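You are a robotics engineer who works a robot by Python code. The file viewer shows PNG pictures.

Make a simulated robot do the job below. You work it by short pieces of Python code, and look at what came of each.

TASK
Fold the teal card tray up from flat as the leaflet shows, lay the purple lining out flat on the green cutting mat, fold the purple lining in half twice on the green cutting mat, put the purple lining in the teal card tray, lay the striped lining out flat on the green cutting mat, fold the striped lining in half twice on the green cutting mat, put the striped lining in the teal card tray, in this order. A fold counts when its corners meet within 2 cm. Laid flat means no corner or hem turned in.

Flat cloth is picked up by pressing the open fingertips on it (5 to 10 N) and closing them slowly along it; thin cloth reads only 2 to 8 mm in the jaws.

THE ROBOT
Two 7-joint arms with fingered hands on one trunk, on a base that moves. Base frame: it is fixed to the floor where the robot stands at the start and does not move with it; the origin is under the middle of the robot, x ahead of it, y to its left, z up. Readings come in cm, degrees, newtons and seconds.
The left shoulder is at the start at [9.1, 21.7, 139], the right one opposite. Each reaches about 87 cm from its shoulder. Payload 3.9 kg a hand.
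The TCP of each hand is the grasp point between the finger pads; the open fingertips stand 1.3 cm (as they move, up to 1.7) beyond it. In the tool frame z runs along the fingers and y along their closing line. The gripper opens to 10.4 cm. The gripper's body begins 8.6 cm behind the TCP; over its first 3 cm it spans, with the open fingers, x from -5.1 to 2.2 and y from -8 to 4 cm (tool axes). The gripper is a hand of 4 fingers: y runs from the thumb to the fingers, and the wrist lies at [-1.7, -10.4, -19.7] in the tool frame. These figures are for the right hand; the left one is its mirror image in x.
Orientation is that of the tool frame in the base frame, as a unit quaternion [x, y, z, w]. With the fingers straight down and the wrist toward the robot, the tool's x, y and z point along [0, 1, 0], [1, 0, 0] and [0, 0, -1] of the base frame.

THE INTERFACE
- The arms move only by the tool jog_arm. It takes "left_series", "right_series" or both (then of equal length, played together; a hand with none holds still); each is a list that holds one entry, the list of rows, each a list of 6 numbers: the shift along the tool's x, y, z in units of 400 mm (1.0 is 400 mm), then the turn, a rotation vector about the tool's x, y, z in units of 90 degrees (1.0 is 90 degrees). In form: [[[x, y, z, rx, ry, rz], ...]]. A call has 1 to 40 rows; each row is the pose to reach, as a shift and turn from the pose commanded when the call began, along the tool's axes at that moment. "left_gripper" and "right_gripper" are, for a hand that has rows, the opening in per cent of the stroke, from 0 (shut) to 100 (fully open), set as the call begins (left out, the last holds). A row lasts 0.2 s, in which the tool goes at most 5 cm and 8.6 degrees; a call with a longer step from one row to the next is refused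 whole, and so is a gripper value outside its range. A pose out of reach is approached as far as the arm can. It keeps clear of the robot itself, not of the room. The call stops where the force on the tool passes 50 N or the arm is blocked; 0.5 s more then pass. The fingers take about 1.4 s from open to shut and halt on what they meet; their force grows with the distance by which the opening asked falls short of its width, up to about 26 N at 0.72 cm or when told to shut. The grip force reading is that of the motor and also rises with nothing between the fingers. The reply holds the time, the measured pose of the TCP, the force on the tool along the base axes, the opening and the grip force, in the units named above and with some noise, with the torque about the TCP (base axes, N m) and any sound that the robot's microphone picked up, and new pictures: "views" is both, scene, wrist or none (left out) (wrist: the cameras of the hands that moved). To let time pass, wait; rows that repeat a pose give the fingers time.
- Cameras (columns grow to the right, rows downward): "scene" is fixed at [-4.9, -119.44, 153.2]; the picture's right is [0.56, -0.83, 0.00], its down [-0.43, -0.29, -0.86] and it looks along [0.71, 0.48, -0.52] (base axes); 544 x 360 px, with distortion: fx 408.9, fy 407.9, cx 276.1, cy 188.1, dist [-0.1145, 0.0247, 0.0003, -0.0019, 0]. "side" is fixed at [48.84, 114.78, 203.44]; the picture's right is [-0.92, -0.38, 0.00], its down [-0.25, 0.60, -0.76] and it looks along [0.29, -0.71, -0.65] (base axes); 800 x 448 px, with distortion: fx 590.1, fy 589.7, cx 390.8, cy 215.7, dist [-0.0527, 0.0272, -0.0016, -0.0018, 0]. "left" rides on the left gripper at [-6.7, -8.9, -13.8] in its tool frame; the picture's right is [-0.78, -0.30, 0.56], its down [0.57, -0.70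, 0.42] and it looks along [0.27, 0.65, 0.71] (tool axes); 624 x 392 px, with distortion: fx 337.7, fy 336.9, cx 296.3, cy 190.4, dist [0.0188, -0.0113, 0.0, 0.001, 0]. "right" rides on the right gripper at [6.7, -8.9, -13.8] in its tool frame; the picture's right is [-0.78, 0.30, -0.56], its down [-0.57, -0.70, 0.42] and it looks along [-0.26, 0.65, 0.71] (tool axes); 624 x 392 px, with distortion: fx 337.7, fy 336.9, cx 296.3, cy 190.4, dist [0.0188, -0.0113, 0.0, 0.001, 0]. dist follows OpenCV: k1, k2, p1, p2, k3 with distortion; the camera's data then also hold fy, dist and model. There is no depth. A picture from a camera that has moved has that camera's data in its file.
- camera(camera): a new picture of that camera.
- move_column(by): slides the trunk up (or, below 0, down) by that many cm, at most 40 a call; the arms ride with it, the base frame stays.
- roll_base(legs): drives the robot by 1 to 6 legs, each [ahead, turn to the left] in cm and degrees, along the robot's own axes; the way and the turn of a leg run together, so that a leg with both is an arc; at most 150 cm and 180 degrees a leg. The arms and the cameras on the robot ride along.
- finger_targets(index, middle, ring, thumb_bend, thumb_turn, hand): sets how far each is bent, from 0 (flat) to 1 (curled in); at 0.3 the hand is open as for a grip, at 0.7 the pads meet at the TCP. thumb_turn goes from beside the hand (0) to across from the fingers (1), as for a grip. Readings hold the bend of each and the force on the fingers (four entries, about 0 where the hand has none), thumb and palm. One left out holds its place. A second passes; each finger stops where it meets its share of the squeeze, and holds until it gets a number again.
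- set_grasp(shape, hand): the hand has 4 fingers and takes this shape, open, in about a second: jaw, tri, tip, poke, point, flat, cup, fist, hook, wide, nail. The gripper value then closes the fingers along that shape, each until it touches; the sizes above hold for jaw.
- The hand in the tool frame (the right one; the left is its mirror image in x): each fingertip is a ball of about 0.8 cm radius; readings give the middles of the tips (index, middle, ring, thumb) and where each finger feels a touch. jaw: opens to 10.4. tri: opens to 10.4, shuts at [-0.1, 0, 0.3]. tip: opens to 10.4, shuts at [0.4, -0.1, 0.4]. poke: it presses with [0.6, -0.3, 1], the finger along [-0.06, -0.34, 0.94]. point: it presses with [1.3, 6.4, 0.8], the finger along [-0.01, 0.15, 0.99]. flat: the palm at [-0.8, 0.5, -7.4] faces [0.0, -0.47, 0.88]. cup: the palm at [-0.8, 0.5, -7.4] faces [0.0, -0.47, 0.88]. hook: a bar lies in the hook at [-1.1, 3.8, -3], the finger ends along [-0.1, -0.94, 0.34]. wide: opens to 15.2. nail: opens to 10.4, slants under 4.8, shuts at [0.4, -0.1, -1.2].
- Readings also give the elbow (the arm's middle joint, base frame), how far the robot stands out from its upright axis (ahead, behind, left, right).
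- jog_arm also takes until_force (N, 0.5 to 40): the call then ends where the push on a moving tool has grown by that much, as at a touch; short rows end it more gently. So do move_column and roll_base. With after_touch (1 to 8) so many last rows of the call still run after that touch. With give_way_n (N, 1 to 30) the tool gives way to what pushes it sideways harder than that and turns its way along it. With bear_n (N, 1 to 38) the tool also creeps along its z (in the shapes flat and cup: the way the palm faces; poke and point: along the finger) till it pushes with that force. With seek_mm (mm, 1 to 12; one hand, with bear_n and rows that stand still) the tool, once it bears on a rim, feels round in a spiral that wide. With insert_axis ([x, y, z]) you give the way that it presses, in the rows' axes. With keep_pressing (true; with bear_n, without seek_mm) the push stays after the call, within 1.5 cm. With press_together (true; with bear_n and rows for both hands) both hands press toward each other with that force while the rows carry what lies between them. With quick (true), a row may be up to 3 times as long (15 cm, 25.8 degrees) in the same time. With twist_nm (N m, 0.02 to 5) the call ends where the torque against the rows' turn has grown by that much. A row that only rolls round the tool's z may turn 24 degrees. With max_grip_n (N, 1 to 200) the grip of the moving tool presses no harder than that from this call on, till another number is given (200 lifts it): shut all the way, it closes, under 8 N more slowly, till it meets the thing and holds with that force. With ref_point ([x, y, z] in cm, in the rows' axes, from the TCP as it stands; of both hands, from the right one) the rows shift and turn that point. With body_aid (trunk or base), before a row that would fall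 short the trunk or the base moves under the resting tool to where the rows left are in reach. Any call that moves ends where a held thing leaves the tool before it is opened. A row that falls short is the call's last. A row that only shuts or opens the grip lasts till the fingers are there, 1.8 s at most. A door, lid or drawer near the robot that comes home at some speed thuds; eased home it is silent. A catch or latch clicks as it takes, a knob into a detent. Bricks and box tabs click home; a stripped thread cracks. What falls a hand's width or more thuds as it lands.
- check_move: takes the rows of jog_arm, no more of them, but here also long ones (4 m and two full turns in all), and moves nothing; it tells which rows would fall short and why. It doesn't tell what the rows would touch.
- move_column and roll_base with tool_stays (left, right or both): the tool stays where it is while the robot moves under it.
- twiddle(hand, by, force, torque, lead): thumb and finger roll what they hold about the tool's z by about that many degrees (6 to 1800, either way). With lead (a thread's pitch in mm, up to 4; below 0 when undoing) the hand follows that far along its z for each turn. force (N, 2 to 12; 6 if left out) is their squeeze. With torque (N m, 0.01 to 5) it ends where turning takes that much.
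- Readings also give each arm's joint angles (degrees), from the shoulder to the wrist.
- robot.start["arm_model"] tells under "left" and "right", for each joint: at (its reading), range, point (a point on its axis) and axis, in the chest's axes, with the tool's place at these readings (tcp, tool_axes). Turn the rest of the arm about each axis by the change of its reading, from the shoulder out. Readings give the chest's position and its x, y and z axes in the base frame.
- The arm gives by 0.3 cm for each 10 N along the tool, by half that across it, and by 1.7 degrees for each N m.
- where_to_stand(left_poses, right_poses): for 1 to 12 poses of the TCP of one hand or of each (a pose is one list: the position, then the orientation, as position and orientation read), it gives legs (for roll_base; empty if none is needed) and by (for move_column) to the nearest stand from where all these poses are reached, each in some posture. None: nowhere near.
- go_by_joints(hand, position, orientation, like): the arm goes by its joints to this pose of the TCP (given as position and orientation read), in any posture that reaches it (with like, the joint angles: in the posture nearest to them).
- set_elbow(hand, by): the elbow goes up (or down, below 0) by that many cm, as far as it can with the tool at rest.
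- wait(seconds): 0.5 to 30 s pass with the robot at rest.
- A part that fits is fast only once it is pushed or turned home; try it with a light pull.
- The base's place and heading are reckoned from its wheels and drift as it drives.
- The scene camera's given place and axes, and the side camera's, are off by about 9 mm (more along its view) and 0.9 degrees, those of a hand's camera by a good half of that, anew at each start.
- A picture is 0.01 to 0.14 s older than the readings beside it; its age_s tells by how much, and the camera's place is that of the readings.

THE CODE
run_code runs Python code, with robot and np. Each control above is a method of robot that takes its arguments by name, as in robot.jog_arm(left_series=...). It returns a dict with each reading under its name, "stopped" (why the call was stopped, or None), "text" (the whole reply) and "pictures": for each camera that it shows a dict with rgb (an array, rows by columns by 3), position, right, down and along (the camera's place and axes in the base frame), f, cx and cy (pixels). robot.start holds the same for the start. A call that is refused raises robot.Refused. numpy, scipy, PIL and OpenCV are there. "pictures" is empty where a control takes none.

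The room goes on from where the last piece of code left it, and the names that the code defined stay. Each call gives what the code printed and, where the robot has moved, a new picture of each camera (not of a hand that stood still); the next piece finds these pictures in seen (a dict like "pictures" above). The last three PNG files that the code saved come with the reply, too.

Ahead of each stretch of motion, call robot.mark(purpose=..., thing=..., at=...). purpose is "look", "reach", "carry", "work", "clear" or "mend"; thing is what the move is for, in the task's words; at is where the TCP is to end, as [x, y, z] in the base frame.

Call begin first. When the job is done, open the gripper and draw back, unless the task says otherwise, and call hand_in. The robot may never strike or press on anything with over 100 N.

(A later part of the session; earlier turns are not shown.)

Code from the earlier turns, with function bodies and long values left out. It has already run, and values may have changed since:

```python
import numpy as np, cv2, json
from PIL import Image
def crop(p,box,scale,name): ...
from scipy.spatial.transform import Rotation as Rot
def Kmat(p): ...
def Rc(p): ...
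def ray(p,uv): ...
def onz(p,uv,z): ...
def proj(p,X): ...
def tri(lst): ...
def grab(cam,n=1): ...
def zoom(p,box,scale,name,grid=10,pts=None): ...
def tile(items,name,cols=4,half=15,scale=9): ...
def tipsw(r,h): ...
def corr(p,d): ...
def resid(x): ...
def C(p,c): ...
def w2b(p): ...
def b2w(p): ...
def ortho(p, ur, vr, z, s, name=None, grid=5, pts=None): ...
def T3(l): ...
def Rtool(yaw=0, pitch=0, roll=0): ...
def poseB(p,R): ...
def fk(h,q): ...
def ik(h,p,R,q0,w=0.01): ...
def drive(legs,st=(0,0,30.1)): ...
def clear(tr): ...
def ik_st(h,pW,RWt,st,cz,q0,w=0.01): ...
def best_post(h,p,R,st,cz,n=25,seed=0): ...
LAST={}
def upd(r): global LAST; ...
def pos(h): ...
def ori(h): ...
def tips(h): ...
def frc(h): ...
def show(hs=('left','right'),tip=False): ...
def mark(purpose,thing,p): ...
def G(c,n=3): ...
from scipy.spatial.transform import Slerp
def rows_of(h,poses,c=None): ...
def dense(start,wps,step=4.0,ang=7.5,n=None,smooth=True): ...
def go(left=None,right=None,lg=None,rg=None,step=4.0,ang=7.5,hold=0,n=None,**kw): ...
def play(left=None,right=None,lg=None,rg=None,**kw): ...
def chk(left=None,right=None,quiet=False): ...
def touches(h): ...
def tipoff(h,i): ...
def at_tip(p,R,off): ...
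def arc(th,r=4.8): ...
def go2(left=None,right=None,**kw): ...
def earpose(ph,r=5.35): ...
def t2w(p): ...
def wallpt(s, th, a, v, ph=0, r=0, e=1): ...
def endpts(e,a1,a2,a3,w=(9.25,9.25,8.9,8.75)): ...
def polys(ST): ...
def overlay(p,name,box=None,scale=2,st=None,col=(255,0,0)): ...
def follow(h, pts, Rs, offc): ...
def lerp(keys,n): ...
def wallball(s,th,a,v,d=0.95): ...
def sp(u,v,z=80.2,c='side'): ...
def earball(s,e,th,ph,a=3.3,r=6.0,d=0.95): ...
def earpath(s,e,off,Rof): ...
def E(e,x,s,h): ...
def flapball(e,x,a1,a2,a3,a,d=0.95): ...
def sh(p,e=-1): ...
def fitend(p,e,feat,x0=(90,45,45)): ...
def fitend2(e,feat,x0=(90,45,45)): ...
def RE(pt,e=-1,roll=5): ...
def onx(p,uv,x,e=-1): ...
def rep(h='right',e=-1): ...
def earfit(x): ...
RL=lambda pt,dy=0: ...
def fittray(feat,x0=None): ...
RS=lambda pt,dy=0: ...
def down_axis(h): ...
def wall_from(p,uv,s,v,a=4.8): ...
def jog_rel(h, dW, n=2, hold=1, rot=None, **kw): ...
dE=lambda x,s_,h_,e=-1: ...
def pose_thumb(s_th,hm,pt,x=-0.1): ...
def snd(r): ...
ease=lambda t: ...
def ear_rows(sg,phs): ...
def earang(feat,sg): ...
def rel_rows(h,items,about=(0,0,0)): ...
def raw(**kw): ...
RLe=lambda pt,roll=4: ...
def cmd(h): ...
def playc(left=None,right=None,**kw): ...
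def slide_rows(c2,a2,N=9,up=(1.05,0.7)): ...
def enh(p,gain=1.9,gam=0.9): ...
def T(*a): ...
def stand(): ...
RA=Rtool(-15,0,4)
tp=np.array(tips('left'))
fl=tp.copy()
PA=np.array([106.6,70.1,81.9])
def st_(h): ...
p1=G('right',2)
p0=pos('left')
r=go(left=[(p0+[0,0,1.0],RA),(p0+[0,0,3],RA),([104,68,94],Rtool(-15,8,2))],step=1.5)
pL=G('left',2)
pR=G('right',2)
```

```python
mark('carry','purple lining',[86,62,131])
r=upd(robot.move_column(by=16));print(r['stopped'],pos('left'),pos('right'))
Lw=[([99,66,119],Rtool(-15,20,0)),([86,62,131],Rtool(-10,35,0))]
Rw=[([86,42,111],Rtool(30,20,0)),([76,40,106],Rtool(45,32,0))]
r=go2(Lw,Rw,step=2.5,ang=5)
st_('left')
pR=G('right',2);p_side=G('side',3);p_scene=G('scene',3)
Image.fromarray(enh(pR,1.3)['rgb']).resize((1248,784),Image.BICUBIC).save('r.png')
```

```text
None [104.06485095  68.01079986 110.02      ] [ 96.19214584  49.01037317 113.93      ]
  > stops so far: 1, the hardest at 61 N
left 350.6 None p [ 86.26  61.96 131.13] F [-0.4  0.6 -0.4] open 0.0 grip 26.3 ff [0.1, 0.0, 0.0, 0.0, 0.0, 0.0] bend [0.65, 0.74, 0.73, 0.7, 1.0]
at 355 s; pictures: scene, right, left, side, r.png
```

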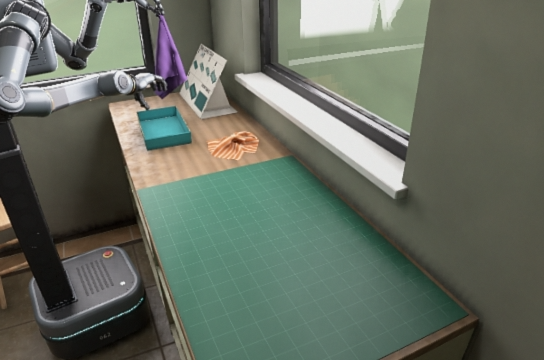

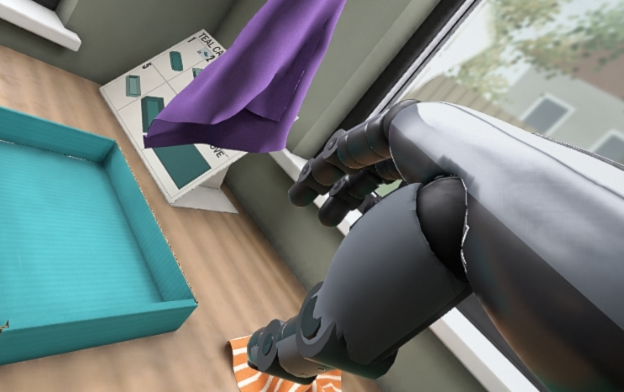

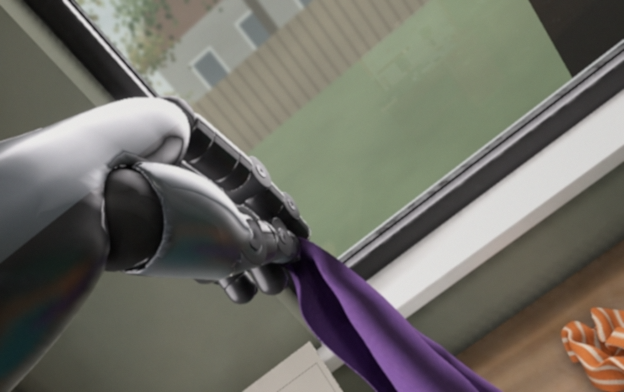

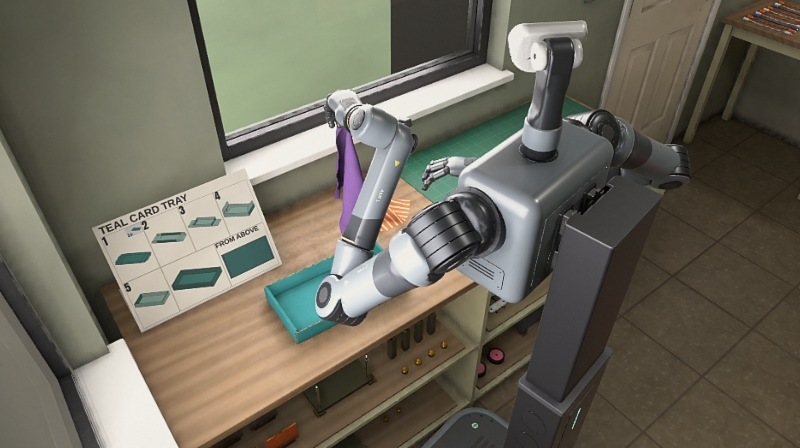

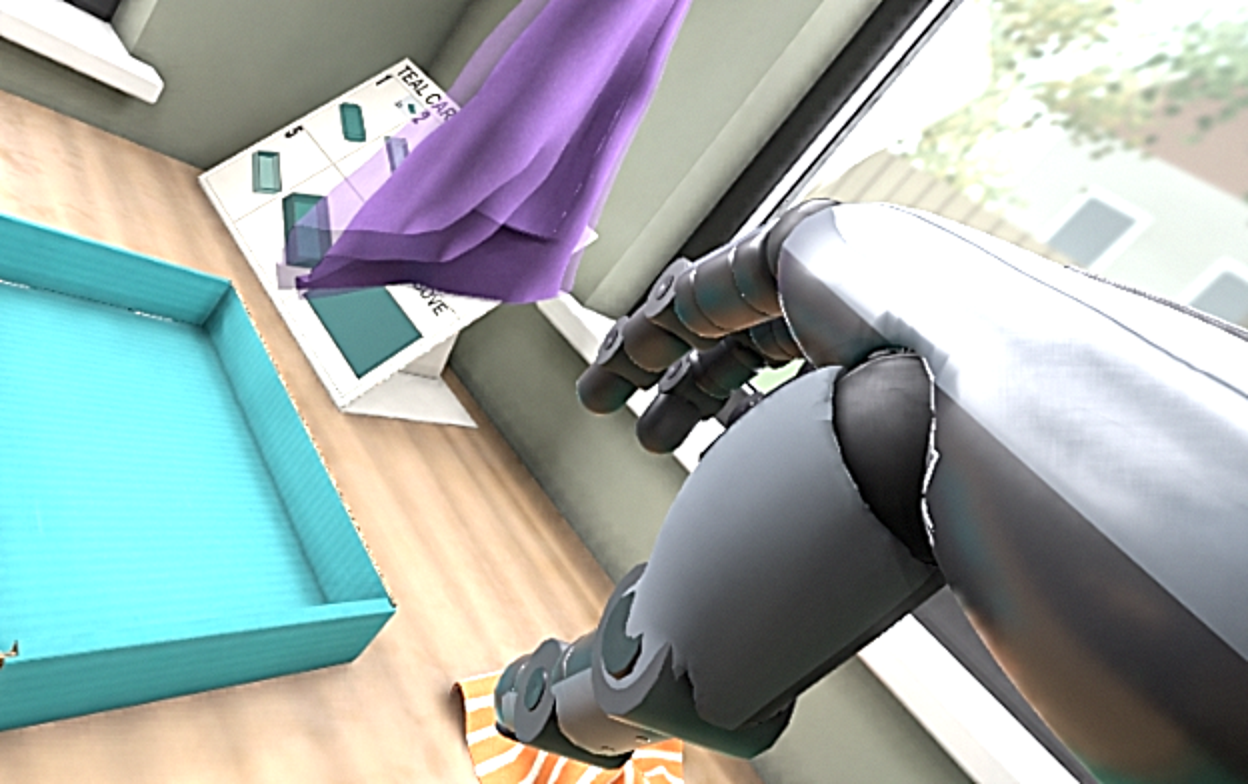

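```python
def snap(cams=('right','side','scene'),n=1):
    return [G(c,n) for c in cams]
pR,p_side,p_scene=snap()
pR2=G('right',1)
print(np.abs(pR2['rgb'].astype(int)-pR['rgb']).mean(),np.percentile(np.abs(pR2['rgb'].astype(int)-pR['rgb']),99.5))
zoom(enh(pR,1.3),(120,0,380,180),4.5,'r.png',20)
zoom(enh(p_side,1.3),(310,100,400,250),7,'s.png',10)
zoom(enh(p_scene,1.3),(130,0,210,110),9,'c.png',10)
```

```text
8.392722233124019 16.0
at 355 s; pictures: r.png, s.png, c.png
```

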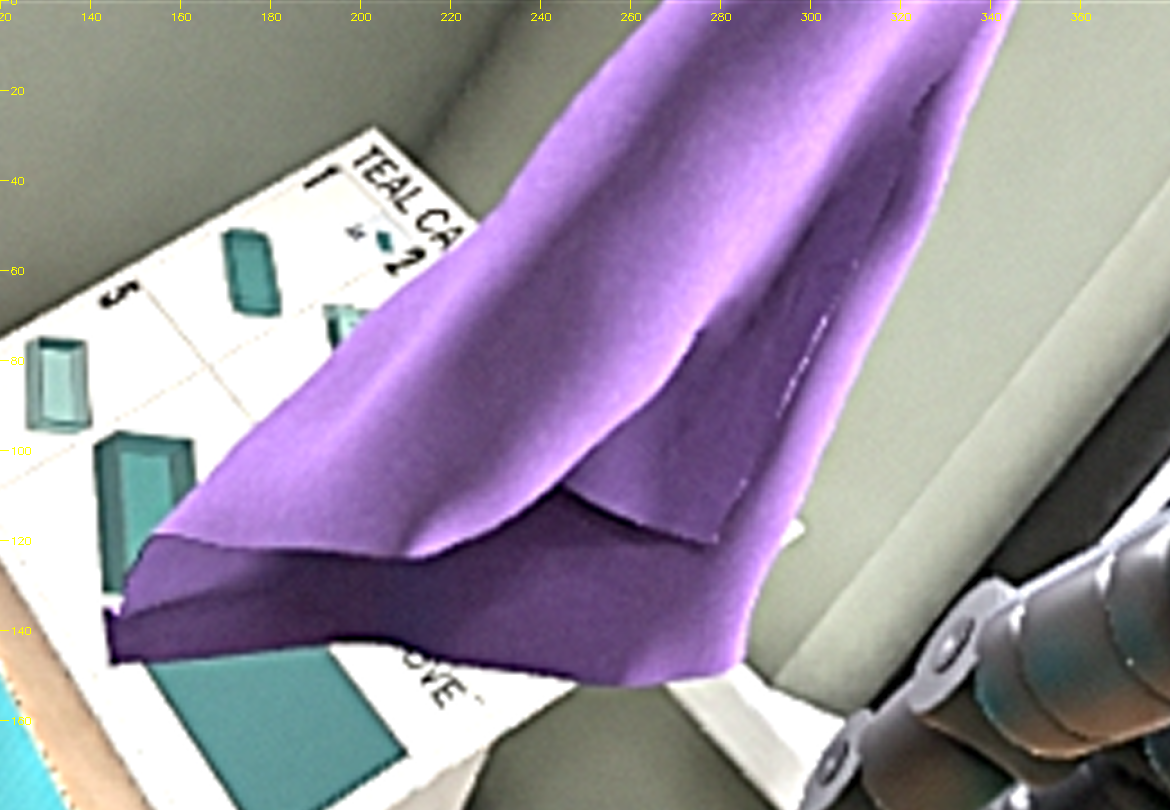

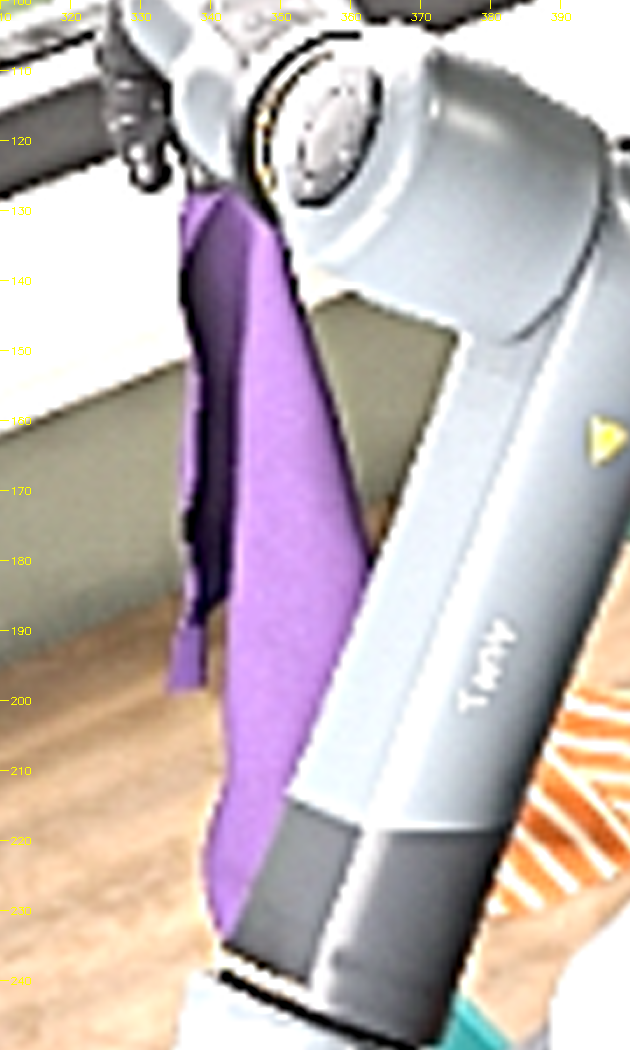

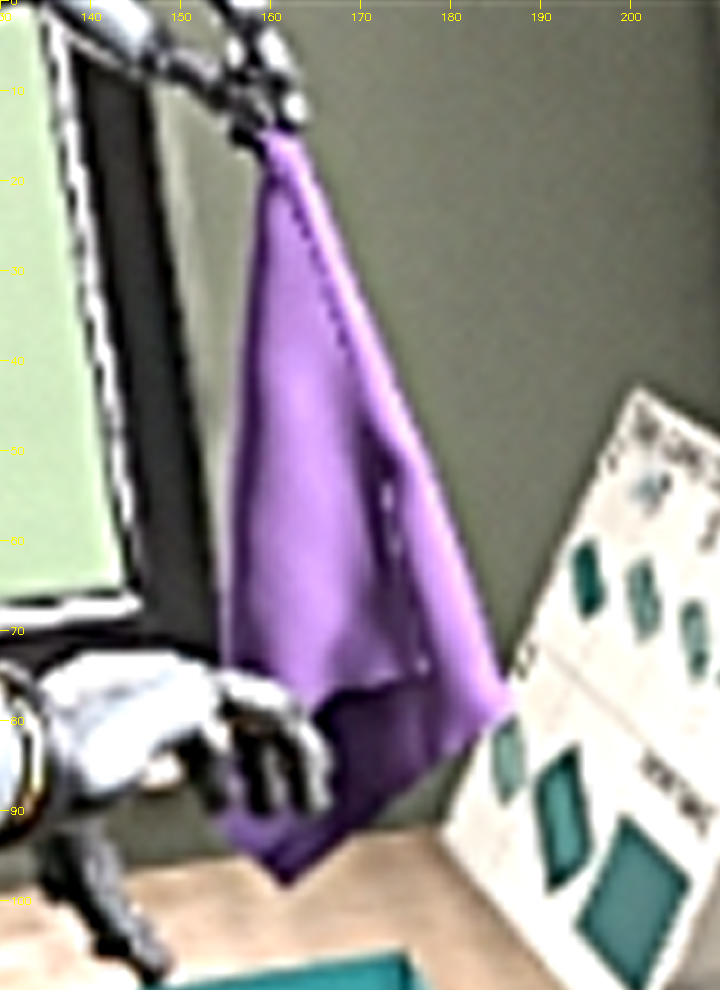

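```python
print(b2w(pR['position']),b2w(p_scene['position']),b2w(p_side['position']))
A=pos('left')
for nm,a_,b_ in [('C',(279,120.3),(177,74.5)),('C2',(245,107),(168,77)),('D',(145,147),(162,98.5)),('E',(285,146),(187,79)),('edge',(300,78),(173.5,57))]:
    X,res=T((pR,a_),(p_scene,b_));print(nm,X,res.ravel(),np.linalg.norm(X-A).round(1),np.round(proj(p_side,w2b(X)),1))
print(proj(p_scene,w2b(A)),proj(p_side,w2b(A)))
print(proj(p_scene,w2b(np.array(tips('right')))))
print(T((p_side,(334,198)),(p_scene,(187,79))))
```

```text
[ 60.54840517  34.21683243 113.10024428] [  56.46802477 -105.56003882  153.23420189] [-15.50736498 123.99222107 203.46123746]
C [ 89.4  57.6 107.9] [-0.2  0.5 -0.  -0.2] 23.8 [[354.3 185.6]]
C2 [ 86.1  59.4 107. ] [-0.4  1.  -0.1 -0.3] 24.3 [[355.9 197. ]]
D [83.4 65.7 96.1] [ 0.7 -0.8 -0.   0.3] 35.3 [[343.7 243.1]]
E [ 93.3  57.6 105.5] [-0.3  0.6 -0.  -0.2] 26.9 [[346.6 185.5]]
edge [ 89.5  59.2 113.7] [ 2.8 -8.7  0.9  2.2] 17.9 [[348.  169.8]]
[[159.14322503  13.54397032]] [[342.14147946 119.99330471]]
[[154.8024206   87.89499795]
 [159.6047598   88.7459966 ]
 [164.40538024  88.12738737]
 [147.21515462 106.10740259]]
(array([ 93.8,  61.9, 103.7]), array([[-1.2, -2.2],
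       [-1. ,  1.3]]))
at 355 s; pictures: none, as the robot has not moved
```

```python
def Rside(yaw,el=0,tw=0,h='right'):
    y,e=np.radians([yaw,el]);z=np.array([np.cos(y)*np.cos(e),np.sin(y)*np.cos(e),np.sin(e)])
    up=np.array([0,0,1.]);x=up-z*(up@z);x/=np.linalg.norm(x)
    if h=='left': x=-x
    return Rot.from_matrix(np.c_[x,np.cross(z,x),z])*Rot.from_euler('z',tw,degrees=True)
Cc=np.array([89.4,57.6,107.9])
RC=Rside(118,-5)
pre=Cc+RC.apply([1.6,-0.7,-6.5])
print(pre,LAST['right_joint angles'])
st,cz=stand()
print(ik_st('right',pre,RC,st,cz,LAST['right_joint angles']))
print(ik_st('right',Cc+RC.apply([1.6,-0.7,1.5]),RC,st,cz,LAST['right_joint angles']))
R0=ori('right');sl=Slerp([0,1],Rot.concatenate([R0,RC]))
Rw=[([85,43,108],sl(0.55)),(pre,RC)]
print(np.degrees((R0.inv()*RC).magnitude()))
chk(right=Rw)
```

```text
[ 91.75642229  51.67717611 110.06042384] [-37.1, 55.9, -15.4, 143.0, 21.4, -14.2, 11.4]
(array([ 16.04818372,  20.27729522,  -1.15833671,  87.85044929,
       101.11565601, -67.62434405,  12.70330953]), np.float64(0.05638014468349656), array([ 57.17246307,  22.38384543, 111.14227909]))
(array([ 12.40586043,  16.717326  ,  -9.7134085 ,  95.30612857,
        95.52559309, -58.59573139,  15.91348602]), np.float64(0.051119525761828745), array([ 54.98077518,  23.96551222, 109.80317327]))
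86.39581871949197
every row is in reach
at 355 s; pictures: scene, side
```

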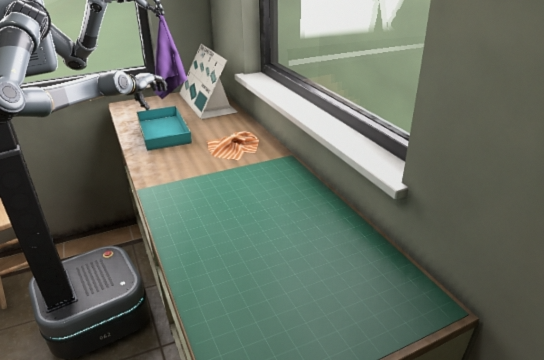

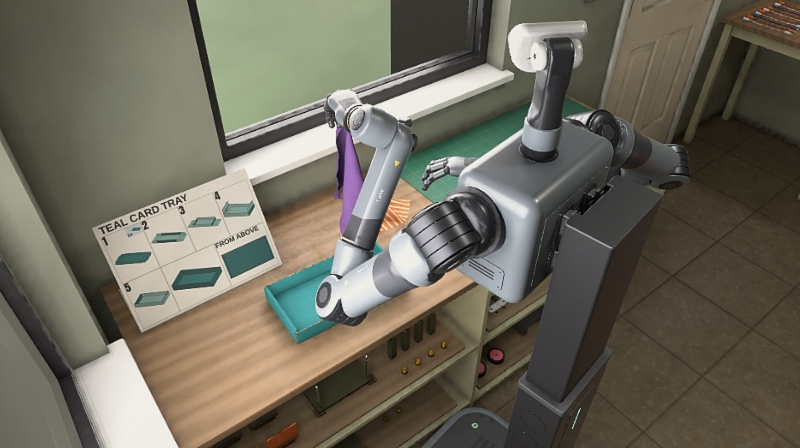

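```python
pR_old=pR
mark('reach','purple lining',Cc+RC.apply([1.6,-0.7,1.5]))
r=go(right=Rw,rg=32,step=3,ang=7.5)
st_('right');print(LAST['right_joint angles'],b2w(LAST['right_elbow']))
pR,p_side,p_scene=snap(n=2)
tp=np.array(tips('right'))
zoom(enh(pR,1.3),(150,80,400,330),4.5,'r.png',20,pts=proj(pR,w2b(np.vstack([Cc,tp]))))
zoom(enh(p_scene,1.3),(140,30,220,110),12,'c.png',10,pts=proj(p_scene,w2b(np.vstack([Cc,tp]))))
```

```text
> stops so far: 1, the hardest at 61 N
right 358.6 None p [ 91.7   51.99 109.73] F [ 0.1  0.6 -0.1] open 3.2 grip 0.1 ff [0.1, 0.1, 0.0, 0.0, 0.1, 0.0] bend [0.58, 0.57, 0.57, 0.58, 1.0]
[58.6, 59.5, -99.0, 83.8, 38.3, 48.0, 117.5] [ 68.28694029  13.68157467 130.63      ]
at 360 s; pictures: scene, right, side, r.png, c.png
```

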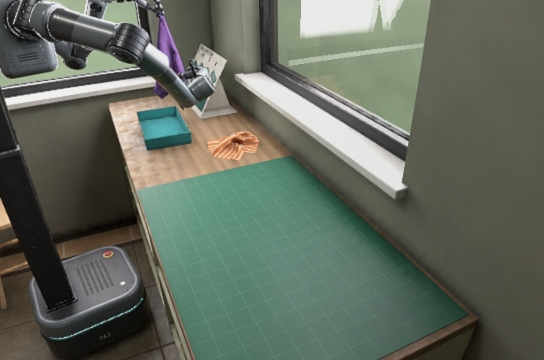

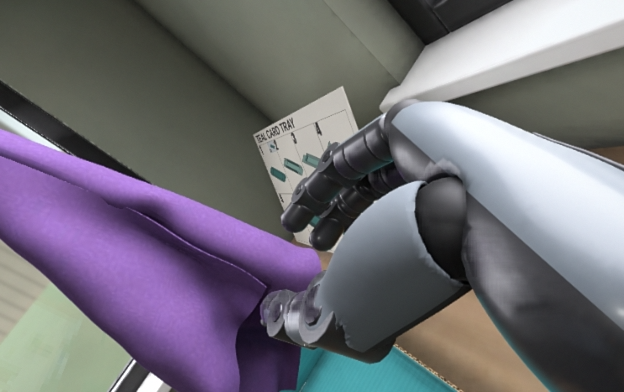

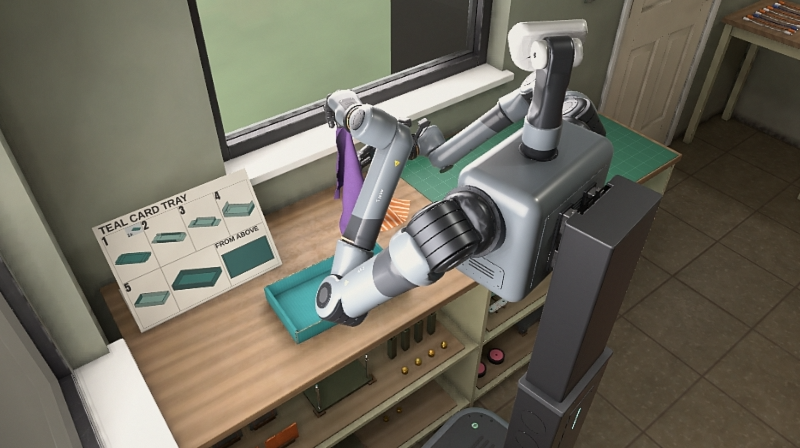

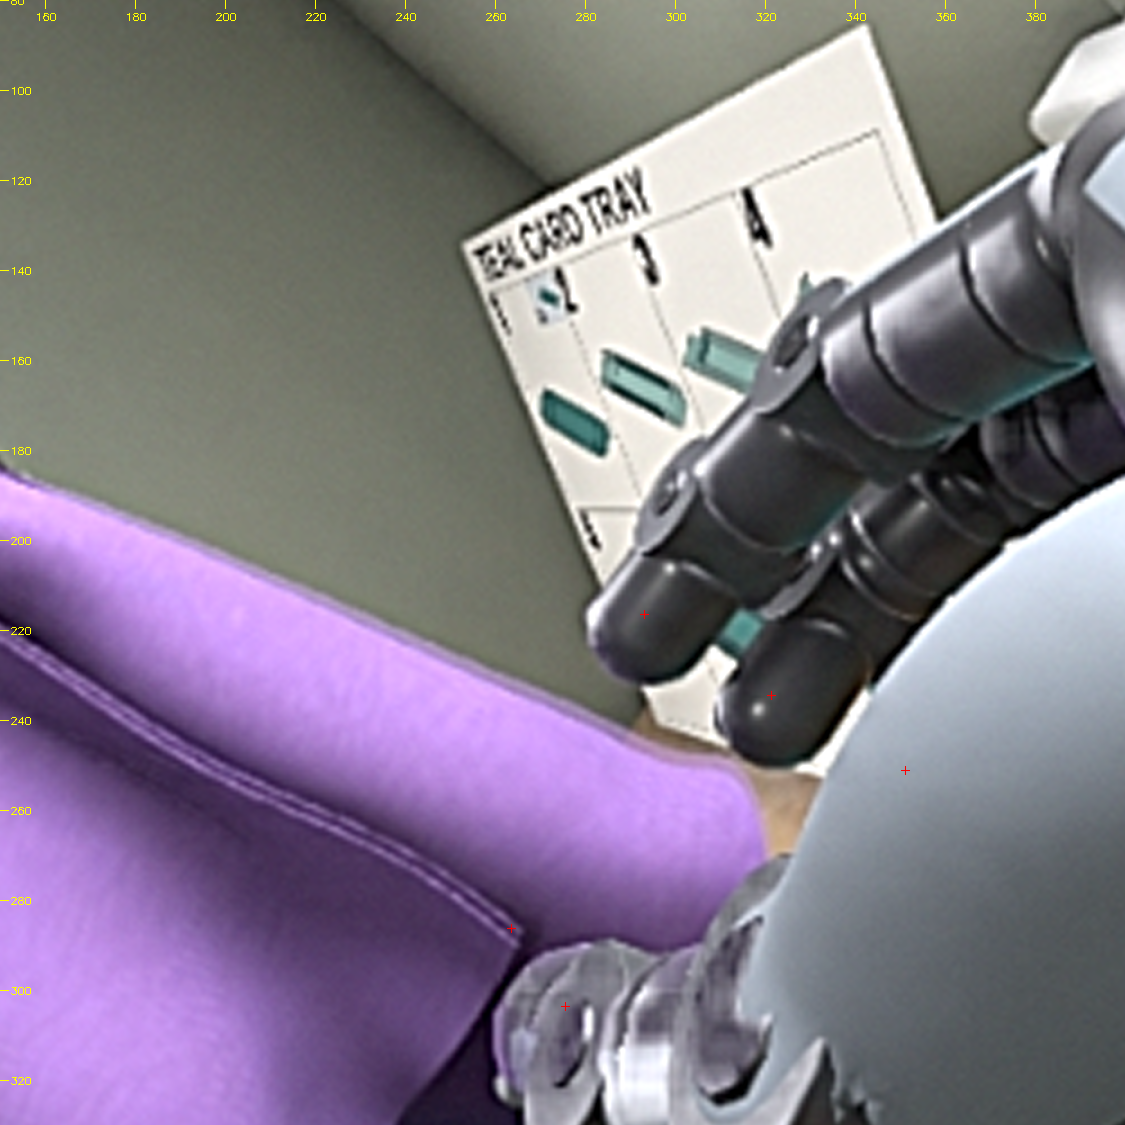

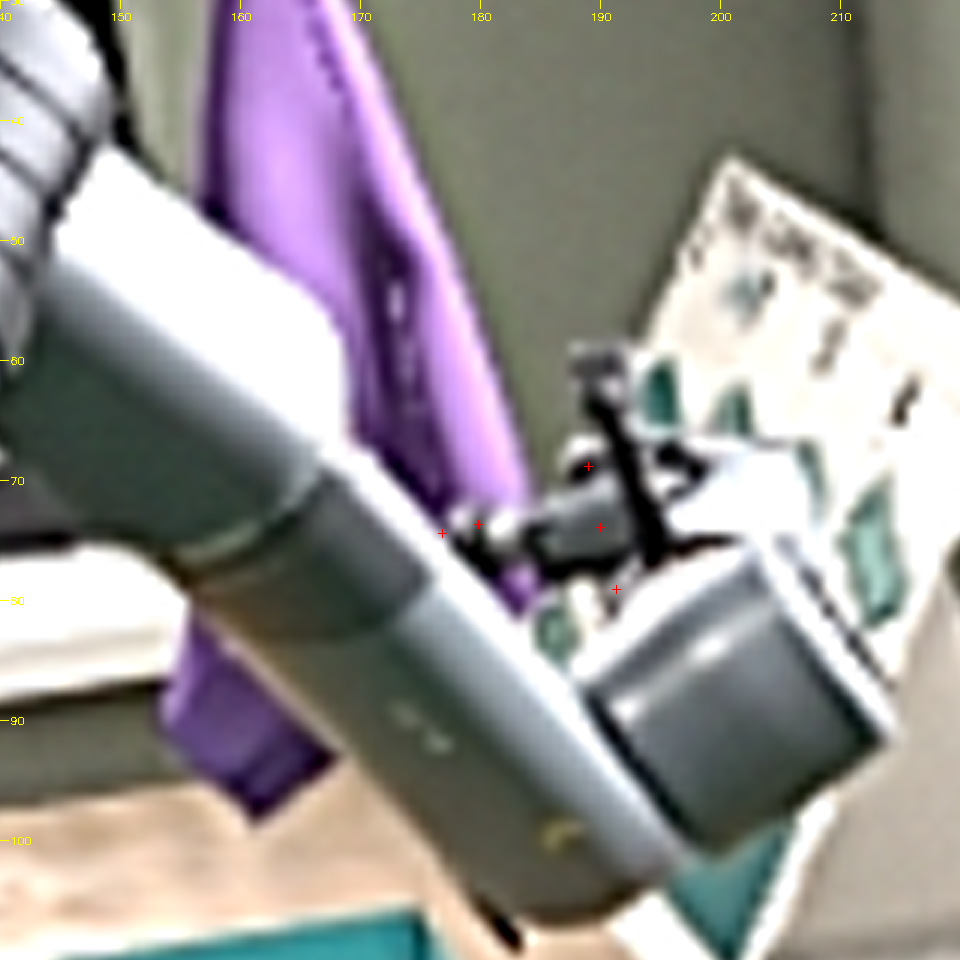

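```python
def tl(h,X): return np.round(ori(h).inv().apply(np.array(X,float)-pos(h)),2)
pR=G('right',1)
zoom(enh(pR,1.4),(170,200,350,392),6,'r.png',20)
Cc,res=T((pR_old,(279,120.3)),(pR,(265.5,288)));print(Cc,res,tl('right',Cc))
for nm,a_,b_ in [('C2',(245,107),(237,335)),('E',(285,146),(313,250)),('E2',(258,152),(322,280))]:
    X,res=T((pR_old,a_),(pR,b_));print(nm,X,res.ravel(),tl('right',X))
print(LAST['right_fingertips'])
```

```text
[ 89.4  57.4 107.9] [[-0.2  1. ]
 [-1.5 -0.7]] [-1.3   0.53  5.99]
C2 [ 85.7  59.  107.1] [-0.2  1.1 -1.5 -0.7] [-1.82 -1.97  9.21]
E [ 93.4  57.8 105.8] [ 0.4 -2.1  3.3  1.5] [-3.52  4.26  4.65]
E2 [ 92.2  59.5 103. ] [ 0.1 -0.9  1.4  0.6] [-6.12  4.01  6.96]
[[0.88, 2.41, 0.39], [-1.15, 2.45, 0.32], [-3.21, 2.45, 0.01], [0.11, -2.56, 0.35]]
at 360 s; pictures: r.png
```

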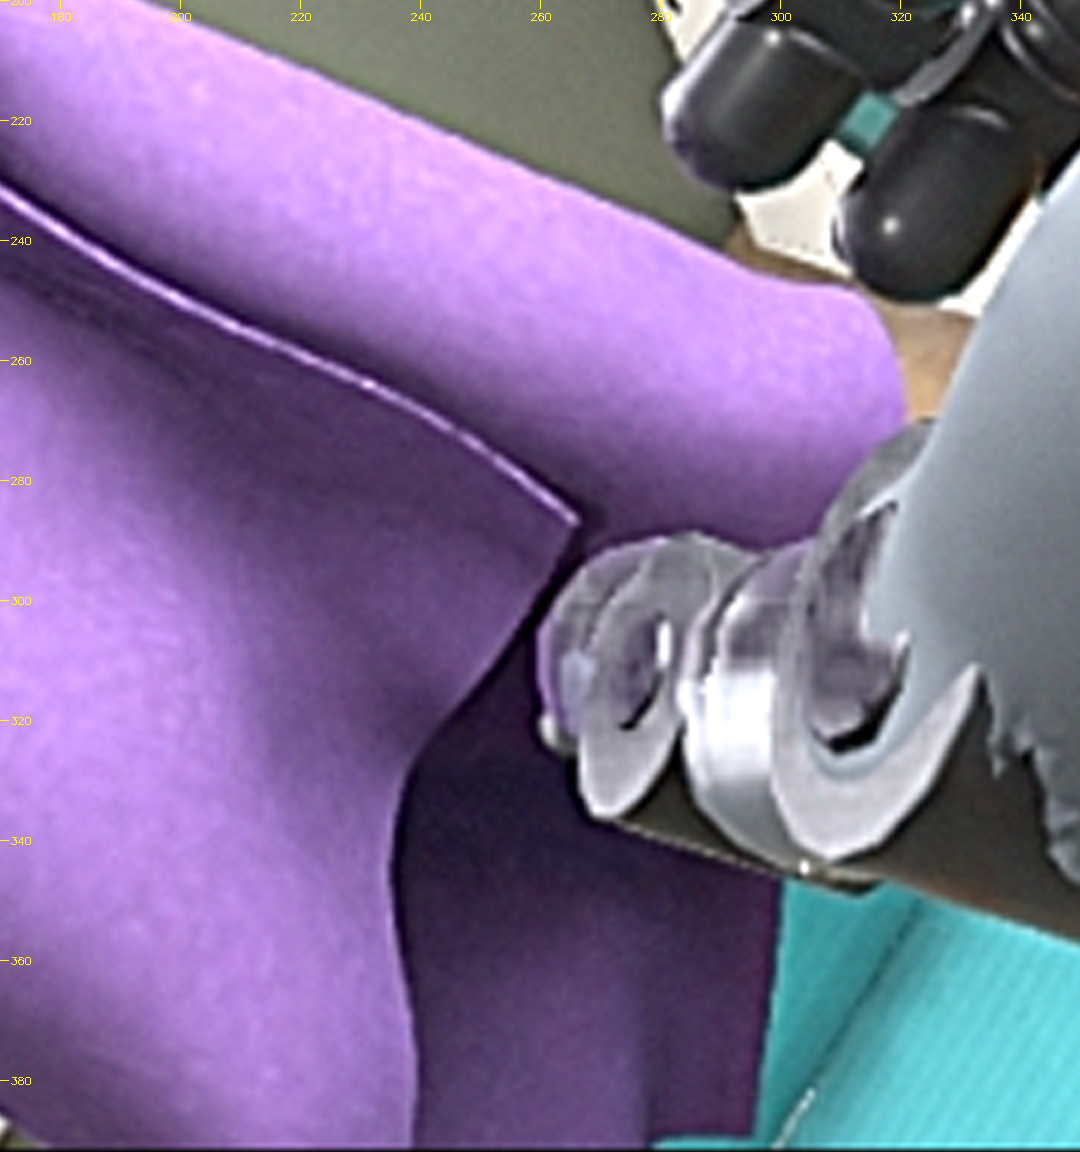

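```python
p0,R0=cmd('right')
wps=[(p0+R0.apply(a),R0) for a in ([0.4,0.15,4.5],[0.4,0.1,6.3],[0.4,-0.4,7.7])]
mark('reach','purple lining',wps[-1][0])
r=go(right=wps,step=1.2)
pR=G('right',1)
zoom(enh(pR,1.4),(170,120,400,360),5,'r.png',20)
```

```text
> stops so far: 1, the hardest at 61 N
at 362 s; pictures: scene, right, side, r.png
```

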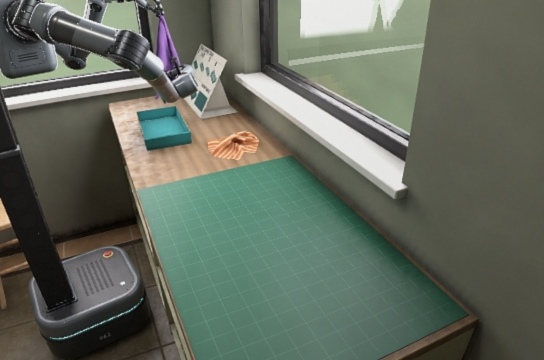

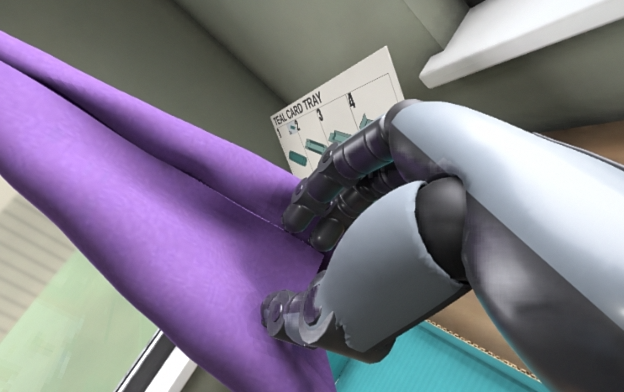

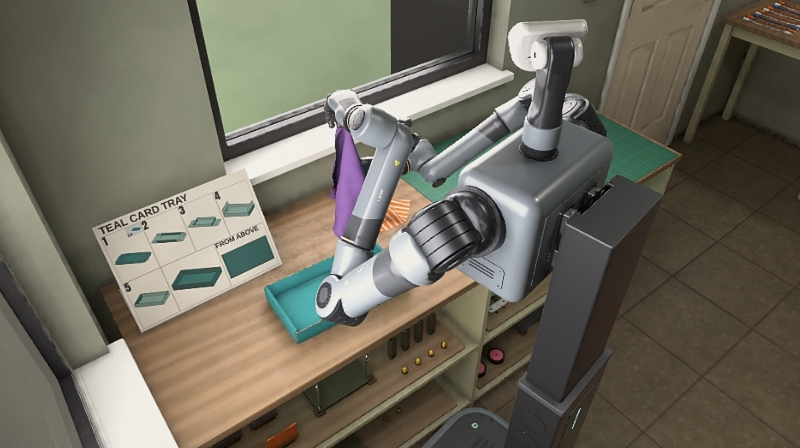

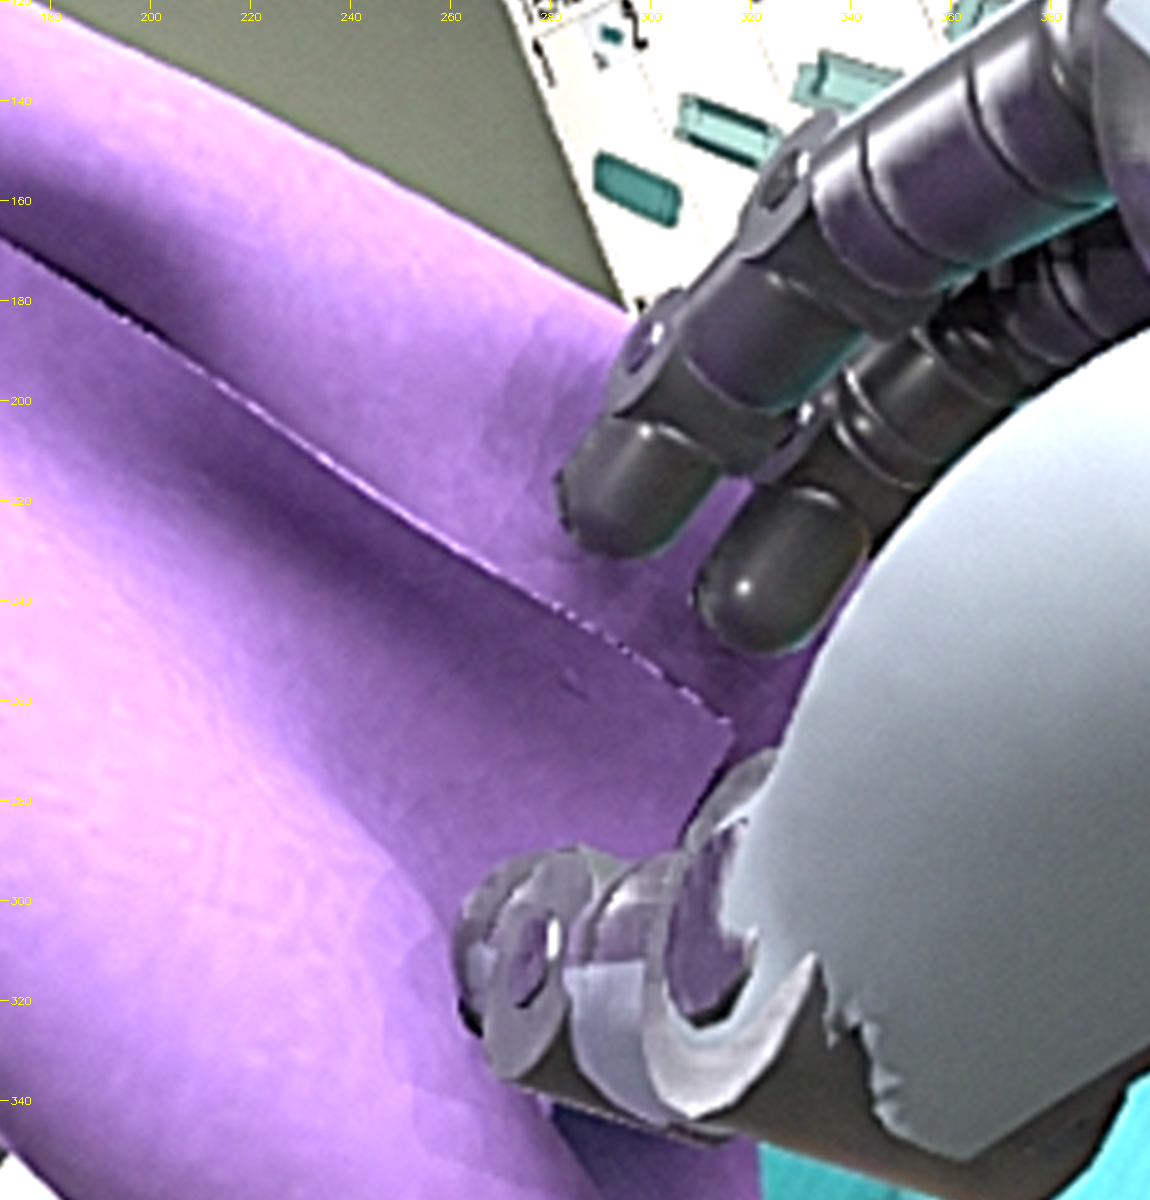

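```python
def ray_tool(p,uv,h):
    o=b2w(p['position']).ravel();d=b2w(ray(p,uv)).ravel()
    return ori(h).inv().apply(o-pos(h)),ori(h).inv().apply(d)
def on_tool(p,uv,h,k,val):
    o,d=ray_tool(p,uv,h);return np.round(o+d*(val-o[k])/d[k],2)
for x in (-1.2,-1.6,-2.0): print(on_tool(pR,(316,264),'right',0,x))
print('C at rest',tl('right',Cc))
for x,uv in ((0,(288,244)),(1,(270,235)),(1,(288,244))): print(on_tool(pR,uv,'right',0,x))
ps2,pc2=snap(('side','scene'),2)
zoom(enh(ps2,1.3),(310,100,400,250),6,'s.png',10)
zoom(enh(pc2,1.3),(130,0,210,110),8,'c.png',10)
print(np.linalg.norm(pos('right')+ori('right').apply(on_tool(pR,(316,264),'right',0,-1.6))-pos('left')))
```

```text
[-1.2   0.4   0.19]
[-1.6   0.87  0.9 ]
[-2.    1.35  1.62]
C at rest [-1.81  1.04 -1.58]
[0.   1.63 1.91]
[1.   1.93 2.61]
[ 1.    0.04 -0.46]
23.422614806290767
at 364 s; pictures: s.png, c.png
```

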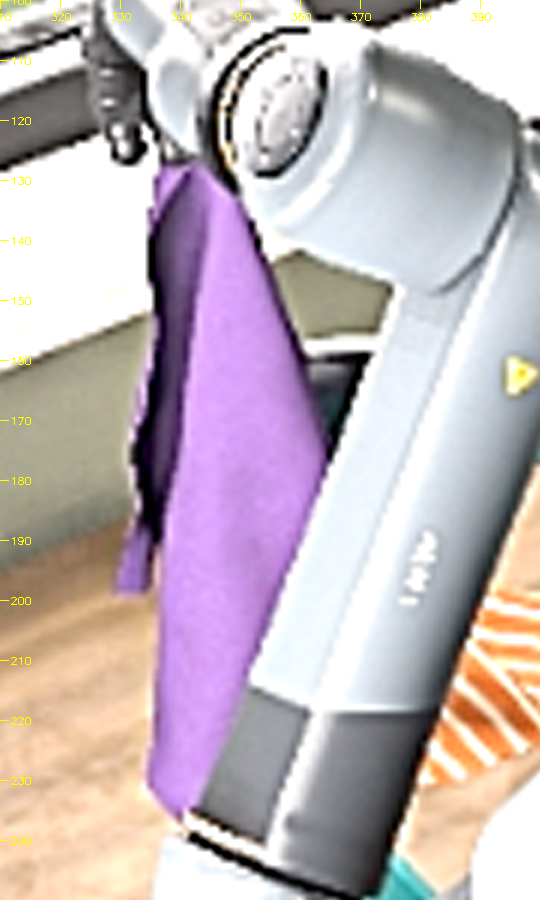

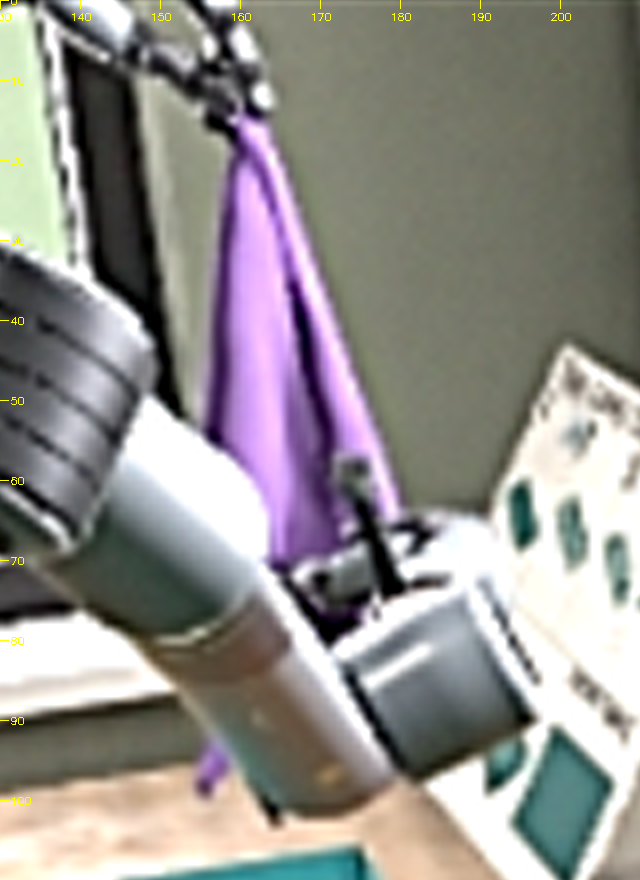

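```python
pR_pre=dict(pR);pR_pre['position']=(np.array(pR['position'])+w2b(p0-pos('right')).ravel()).tolist()
def curve3d(pa,ca,pb,cb):
    ca=np.array(ca,float);s=np.r_[0,np.cumsum(np.linalg.norm(np.diff(ca,axis=0),axis=1))];t=np.linspace(0,s[-1],150)
    d=np.c_[np.interp(t,s,ca[:,0]),np.interp(t,s,ca[:,1])];out=[]
    for uv in cb:
        best=None
        for q in d:
            X,res=tri([(pa,q),(pb,uv)]);e=np.abs(res).sum()
            if best is None or e<best[0]: best=(e,b2w(X).ravel(),q)
        out.append(best)
    return out
A=pos('left')+ori('left').apply([0,0,1.0])
def sect(X,z=109.5): return A+(X-A)*(z-A[2])/(X[2]-A[2])
for e,X,q in curve3d(pR_old,[(285,146),(275,150),(258,152),(240,149),(220,146),(200,143),(170,145),(145,147)],pR_pre,[(313,250),(319,262),(321,272),(302,347),(300,365),(297,391)]):
    print('far',round(e,1),np.round(q),np.round(X,1),tl('right',sect(X)))
for e,X,q in curve3d(pR_old,[(279,120),(262,115),(245,107),(230,118),(210,123),(180,121),(155,119)],pR_pre,[(265.5,288),(255,308),(239,328),(235,342),(238,365),(238,391)]):
    print('flap',round(e,1),np.round(q),np.round(X,1),tl('right',sect(X)))
```

```text
far 8.3 [285. 146.] [ 93.4  57.8 105.8] [-0.25  4.19 -2.22]
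far 0.2 [283. 147.] [ 92.9  57.4 105.5] [-0.25  3.56 -2.24]
far 0.3 [277. 149.] [ 92.4  57.6 104.8] [-0.22  3.21 -1.82]
far 0.0 [177. 145.] [86.5 65.2 97.8] [0.43 1.67 5.4 ]
far 0.0 [156. 146.] [84.9 66.1 96.3] [0.51 1.03 6.26]
far 4.7 [145. 147.] [83.  65.  96.2] [ 0.5  -0.29  6.2 ]
flap 0.2 [238. 112.] [ 89.2  62.9 105.3] [0.24 3.02 3.27]
flap 0.4 [239. 111.] [ 87.6  61.3 105.9] [0.19 1.21 2.69]
flap 0.0 [250. 109.] [ 86.2  58.8 107.3] [ 0.05 -0.93  1.25]
flap 0.0 [257. 112.] [ 85.6  57.3 107.6] [-0.04 -2.06  0.28]
flap 0.4 [234. 115.] [ 84.3  58.3 106.1] [ 0.09 -2.5   1.72]
flap 0.0 [222. 120.] [ 83.1  57.9 105.3] [ 0.11 -3.45  2.  ]
at 364 s; pictures: none, as the robot has not moved
```

```python
p1,R0=cmd('right')
wps=[(p1+R0.apply([0,-1.6,-0.1]),R0)]
mark('reach','purple lining',wps[-1][0])
r=go(right=wps,step=0.5,hold=2)
pR=G('right',1)
zoom(enh(pR,1.4),(170,120,400,360),5,'r.png',20,pts=proj(pR,w2b(Cc)))
```

```text
> stops so far: 1, the hardest at 61 N
at 366 s; pictures: scene, right, side, r.png
```

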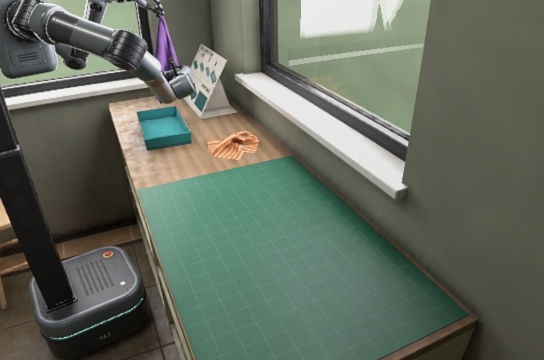

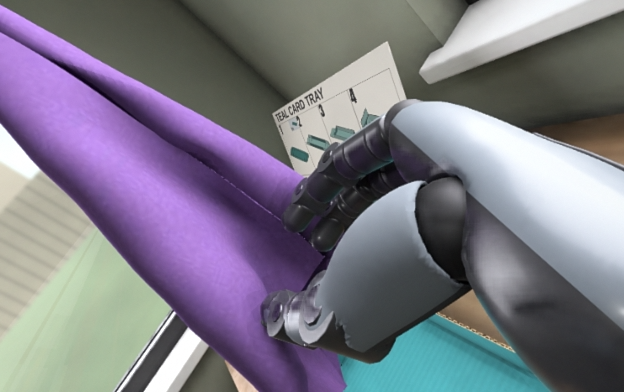

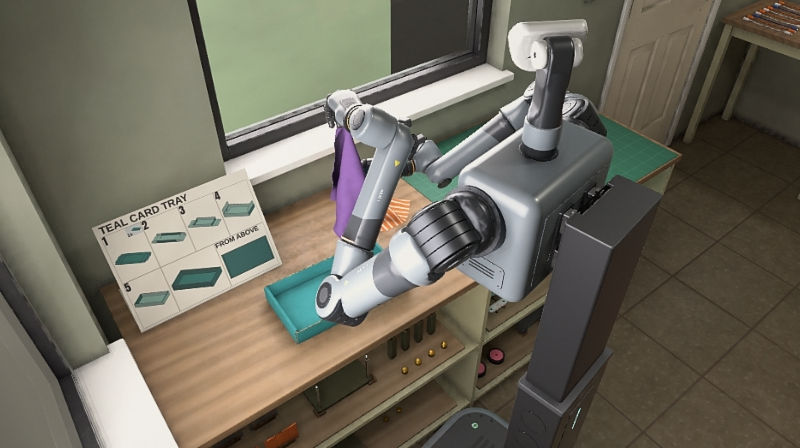

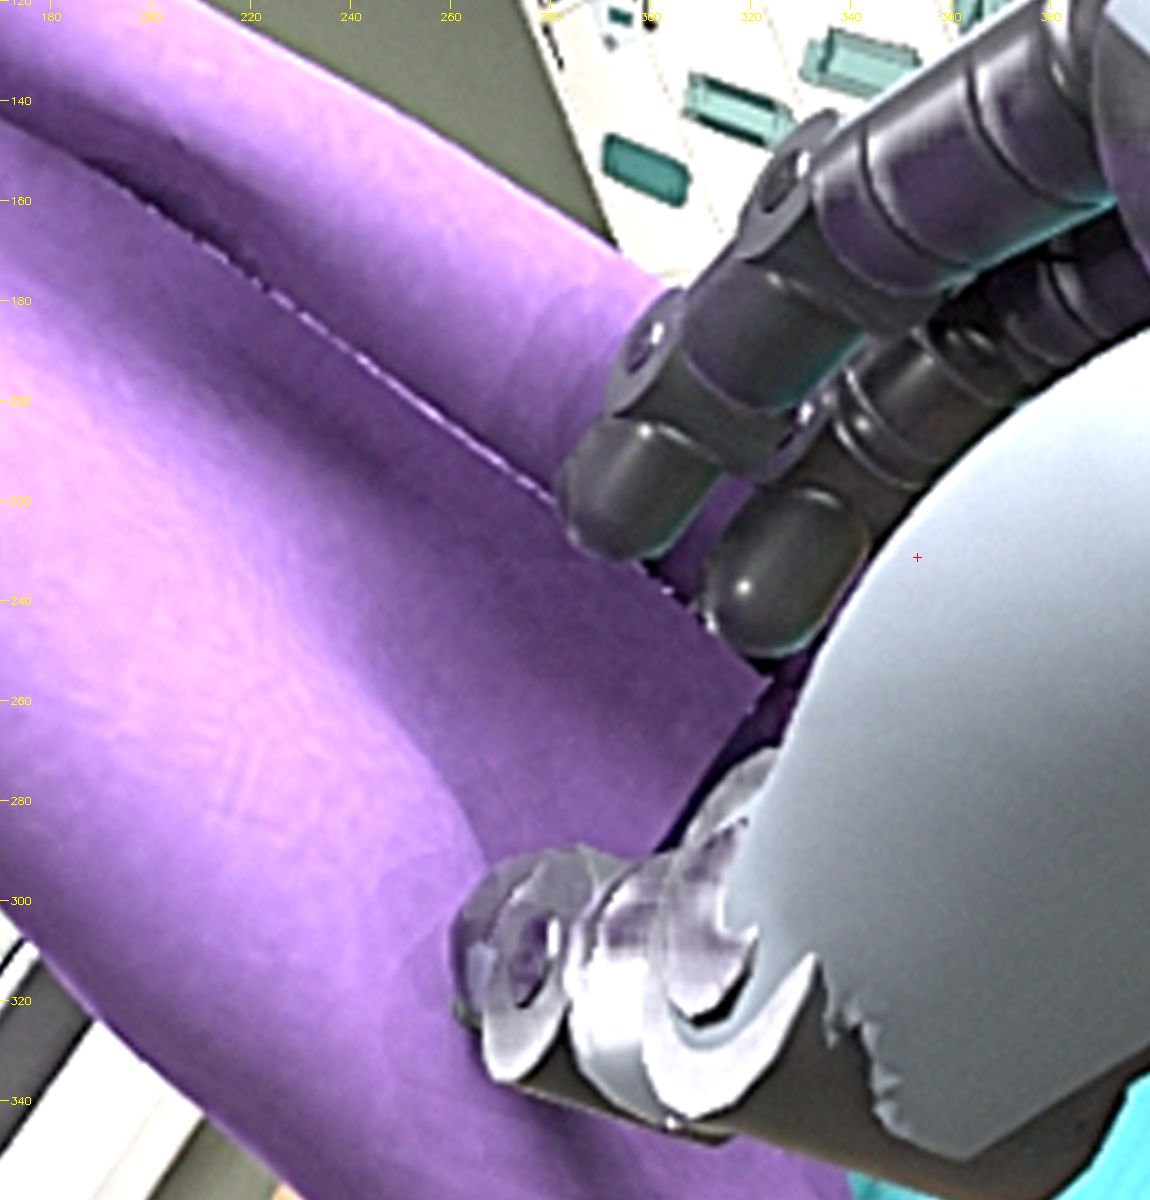

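```python
wps=[(p1+R0.apply([-3.4,-2.2,-0.3]),R0)]
mark('mend','purple lining',wps[-1][0])
r=go(right=wps,rg=62,step=0.8,hold=2)
pR=G('right',1);pR=G('right',1)
zoom(enh(pR,1.4),(170,100,410,360),4.5,'r.png',20,pts=proj(pR,w2b(Cc)))
print(LAST['right_fingertips'],tl('right',Cc))
```

```text
  > stops so far: 1, the hardest at 61 N
[[0.97, 3.99, 0.4], [-1.18, 3.84, 0.4], [-3.3, 4.0, -0.07], [0.04, -4.11, 0.36]] [ 1.5   3.04 -1.48]
at 368 s; pictures: scene, right, side, r.png
```

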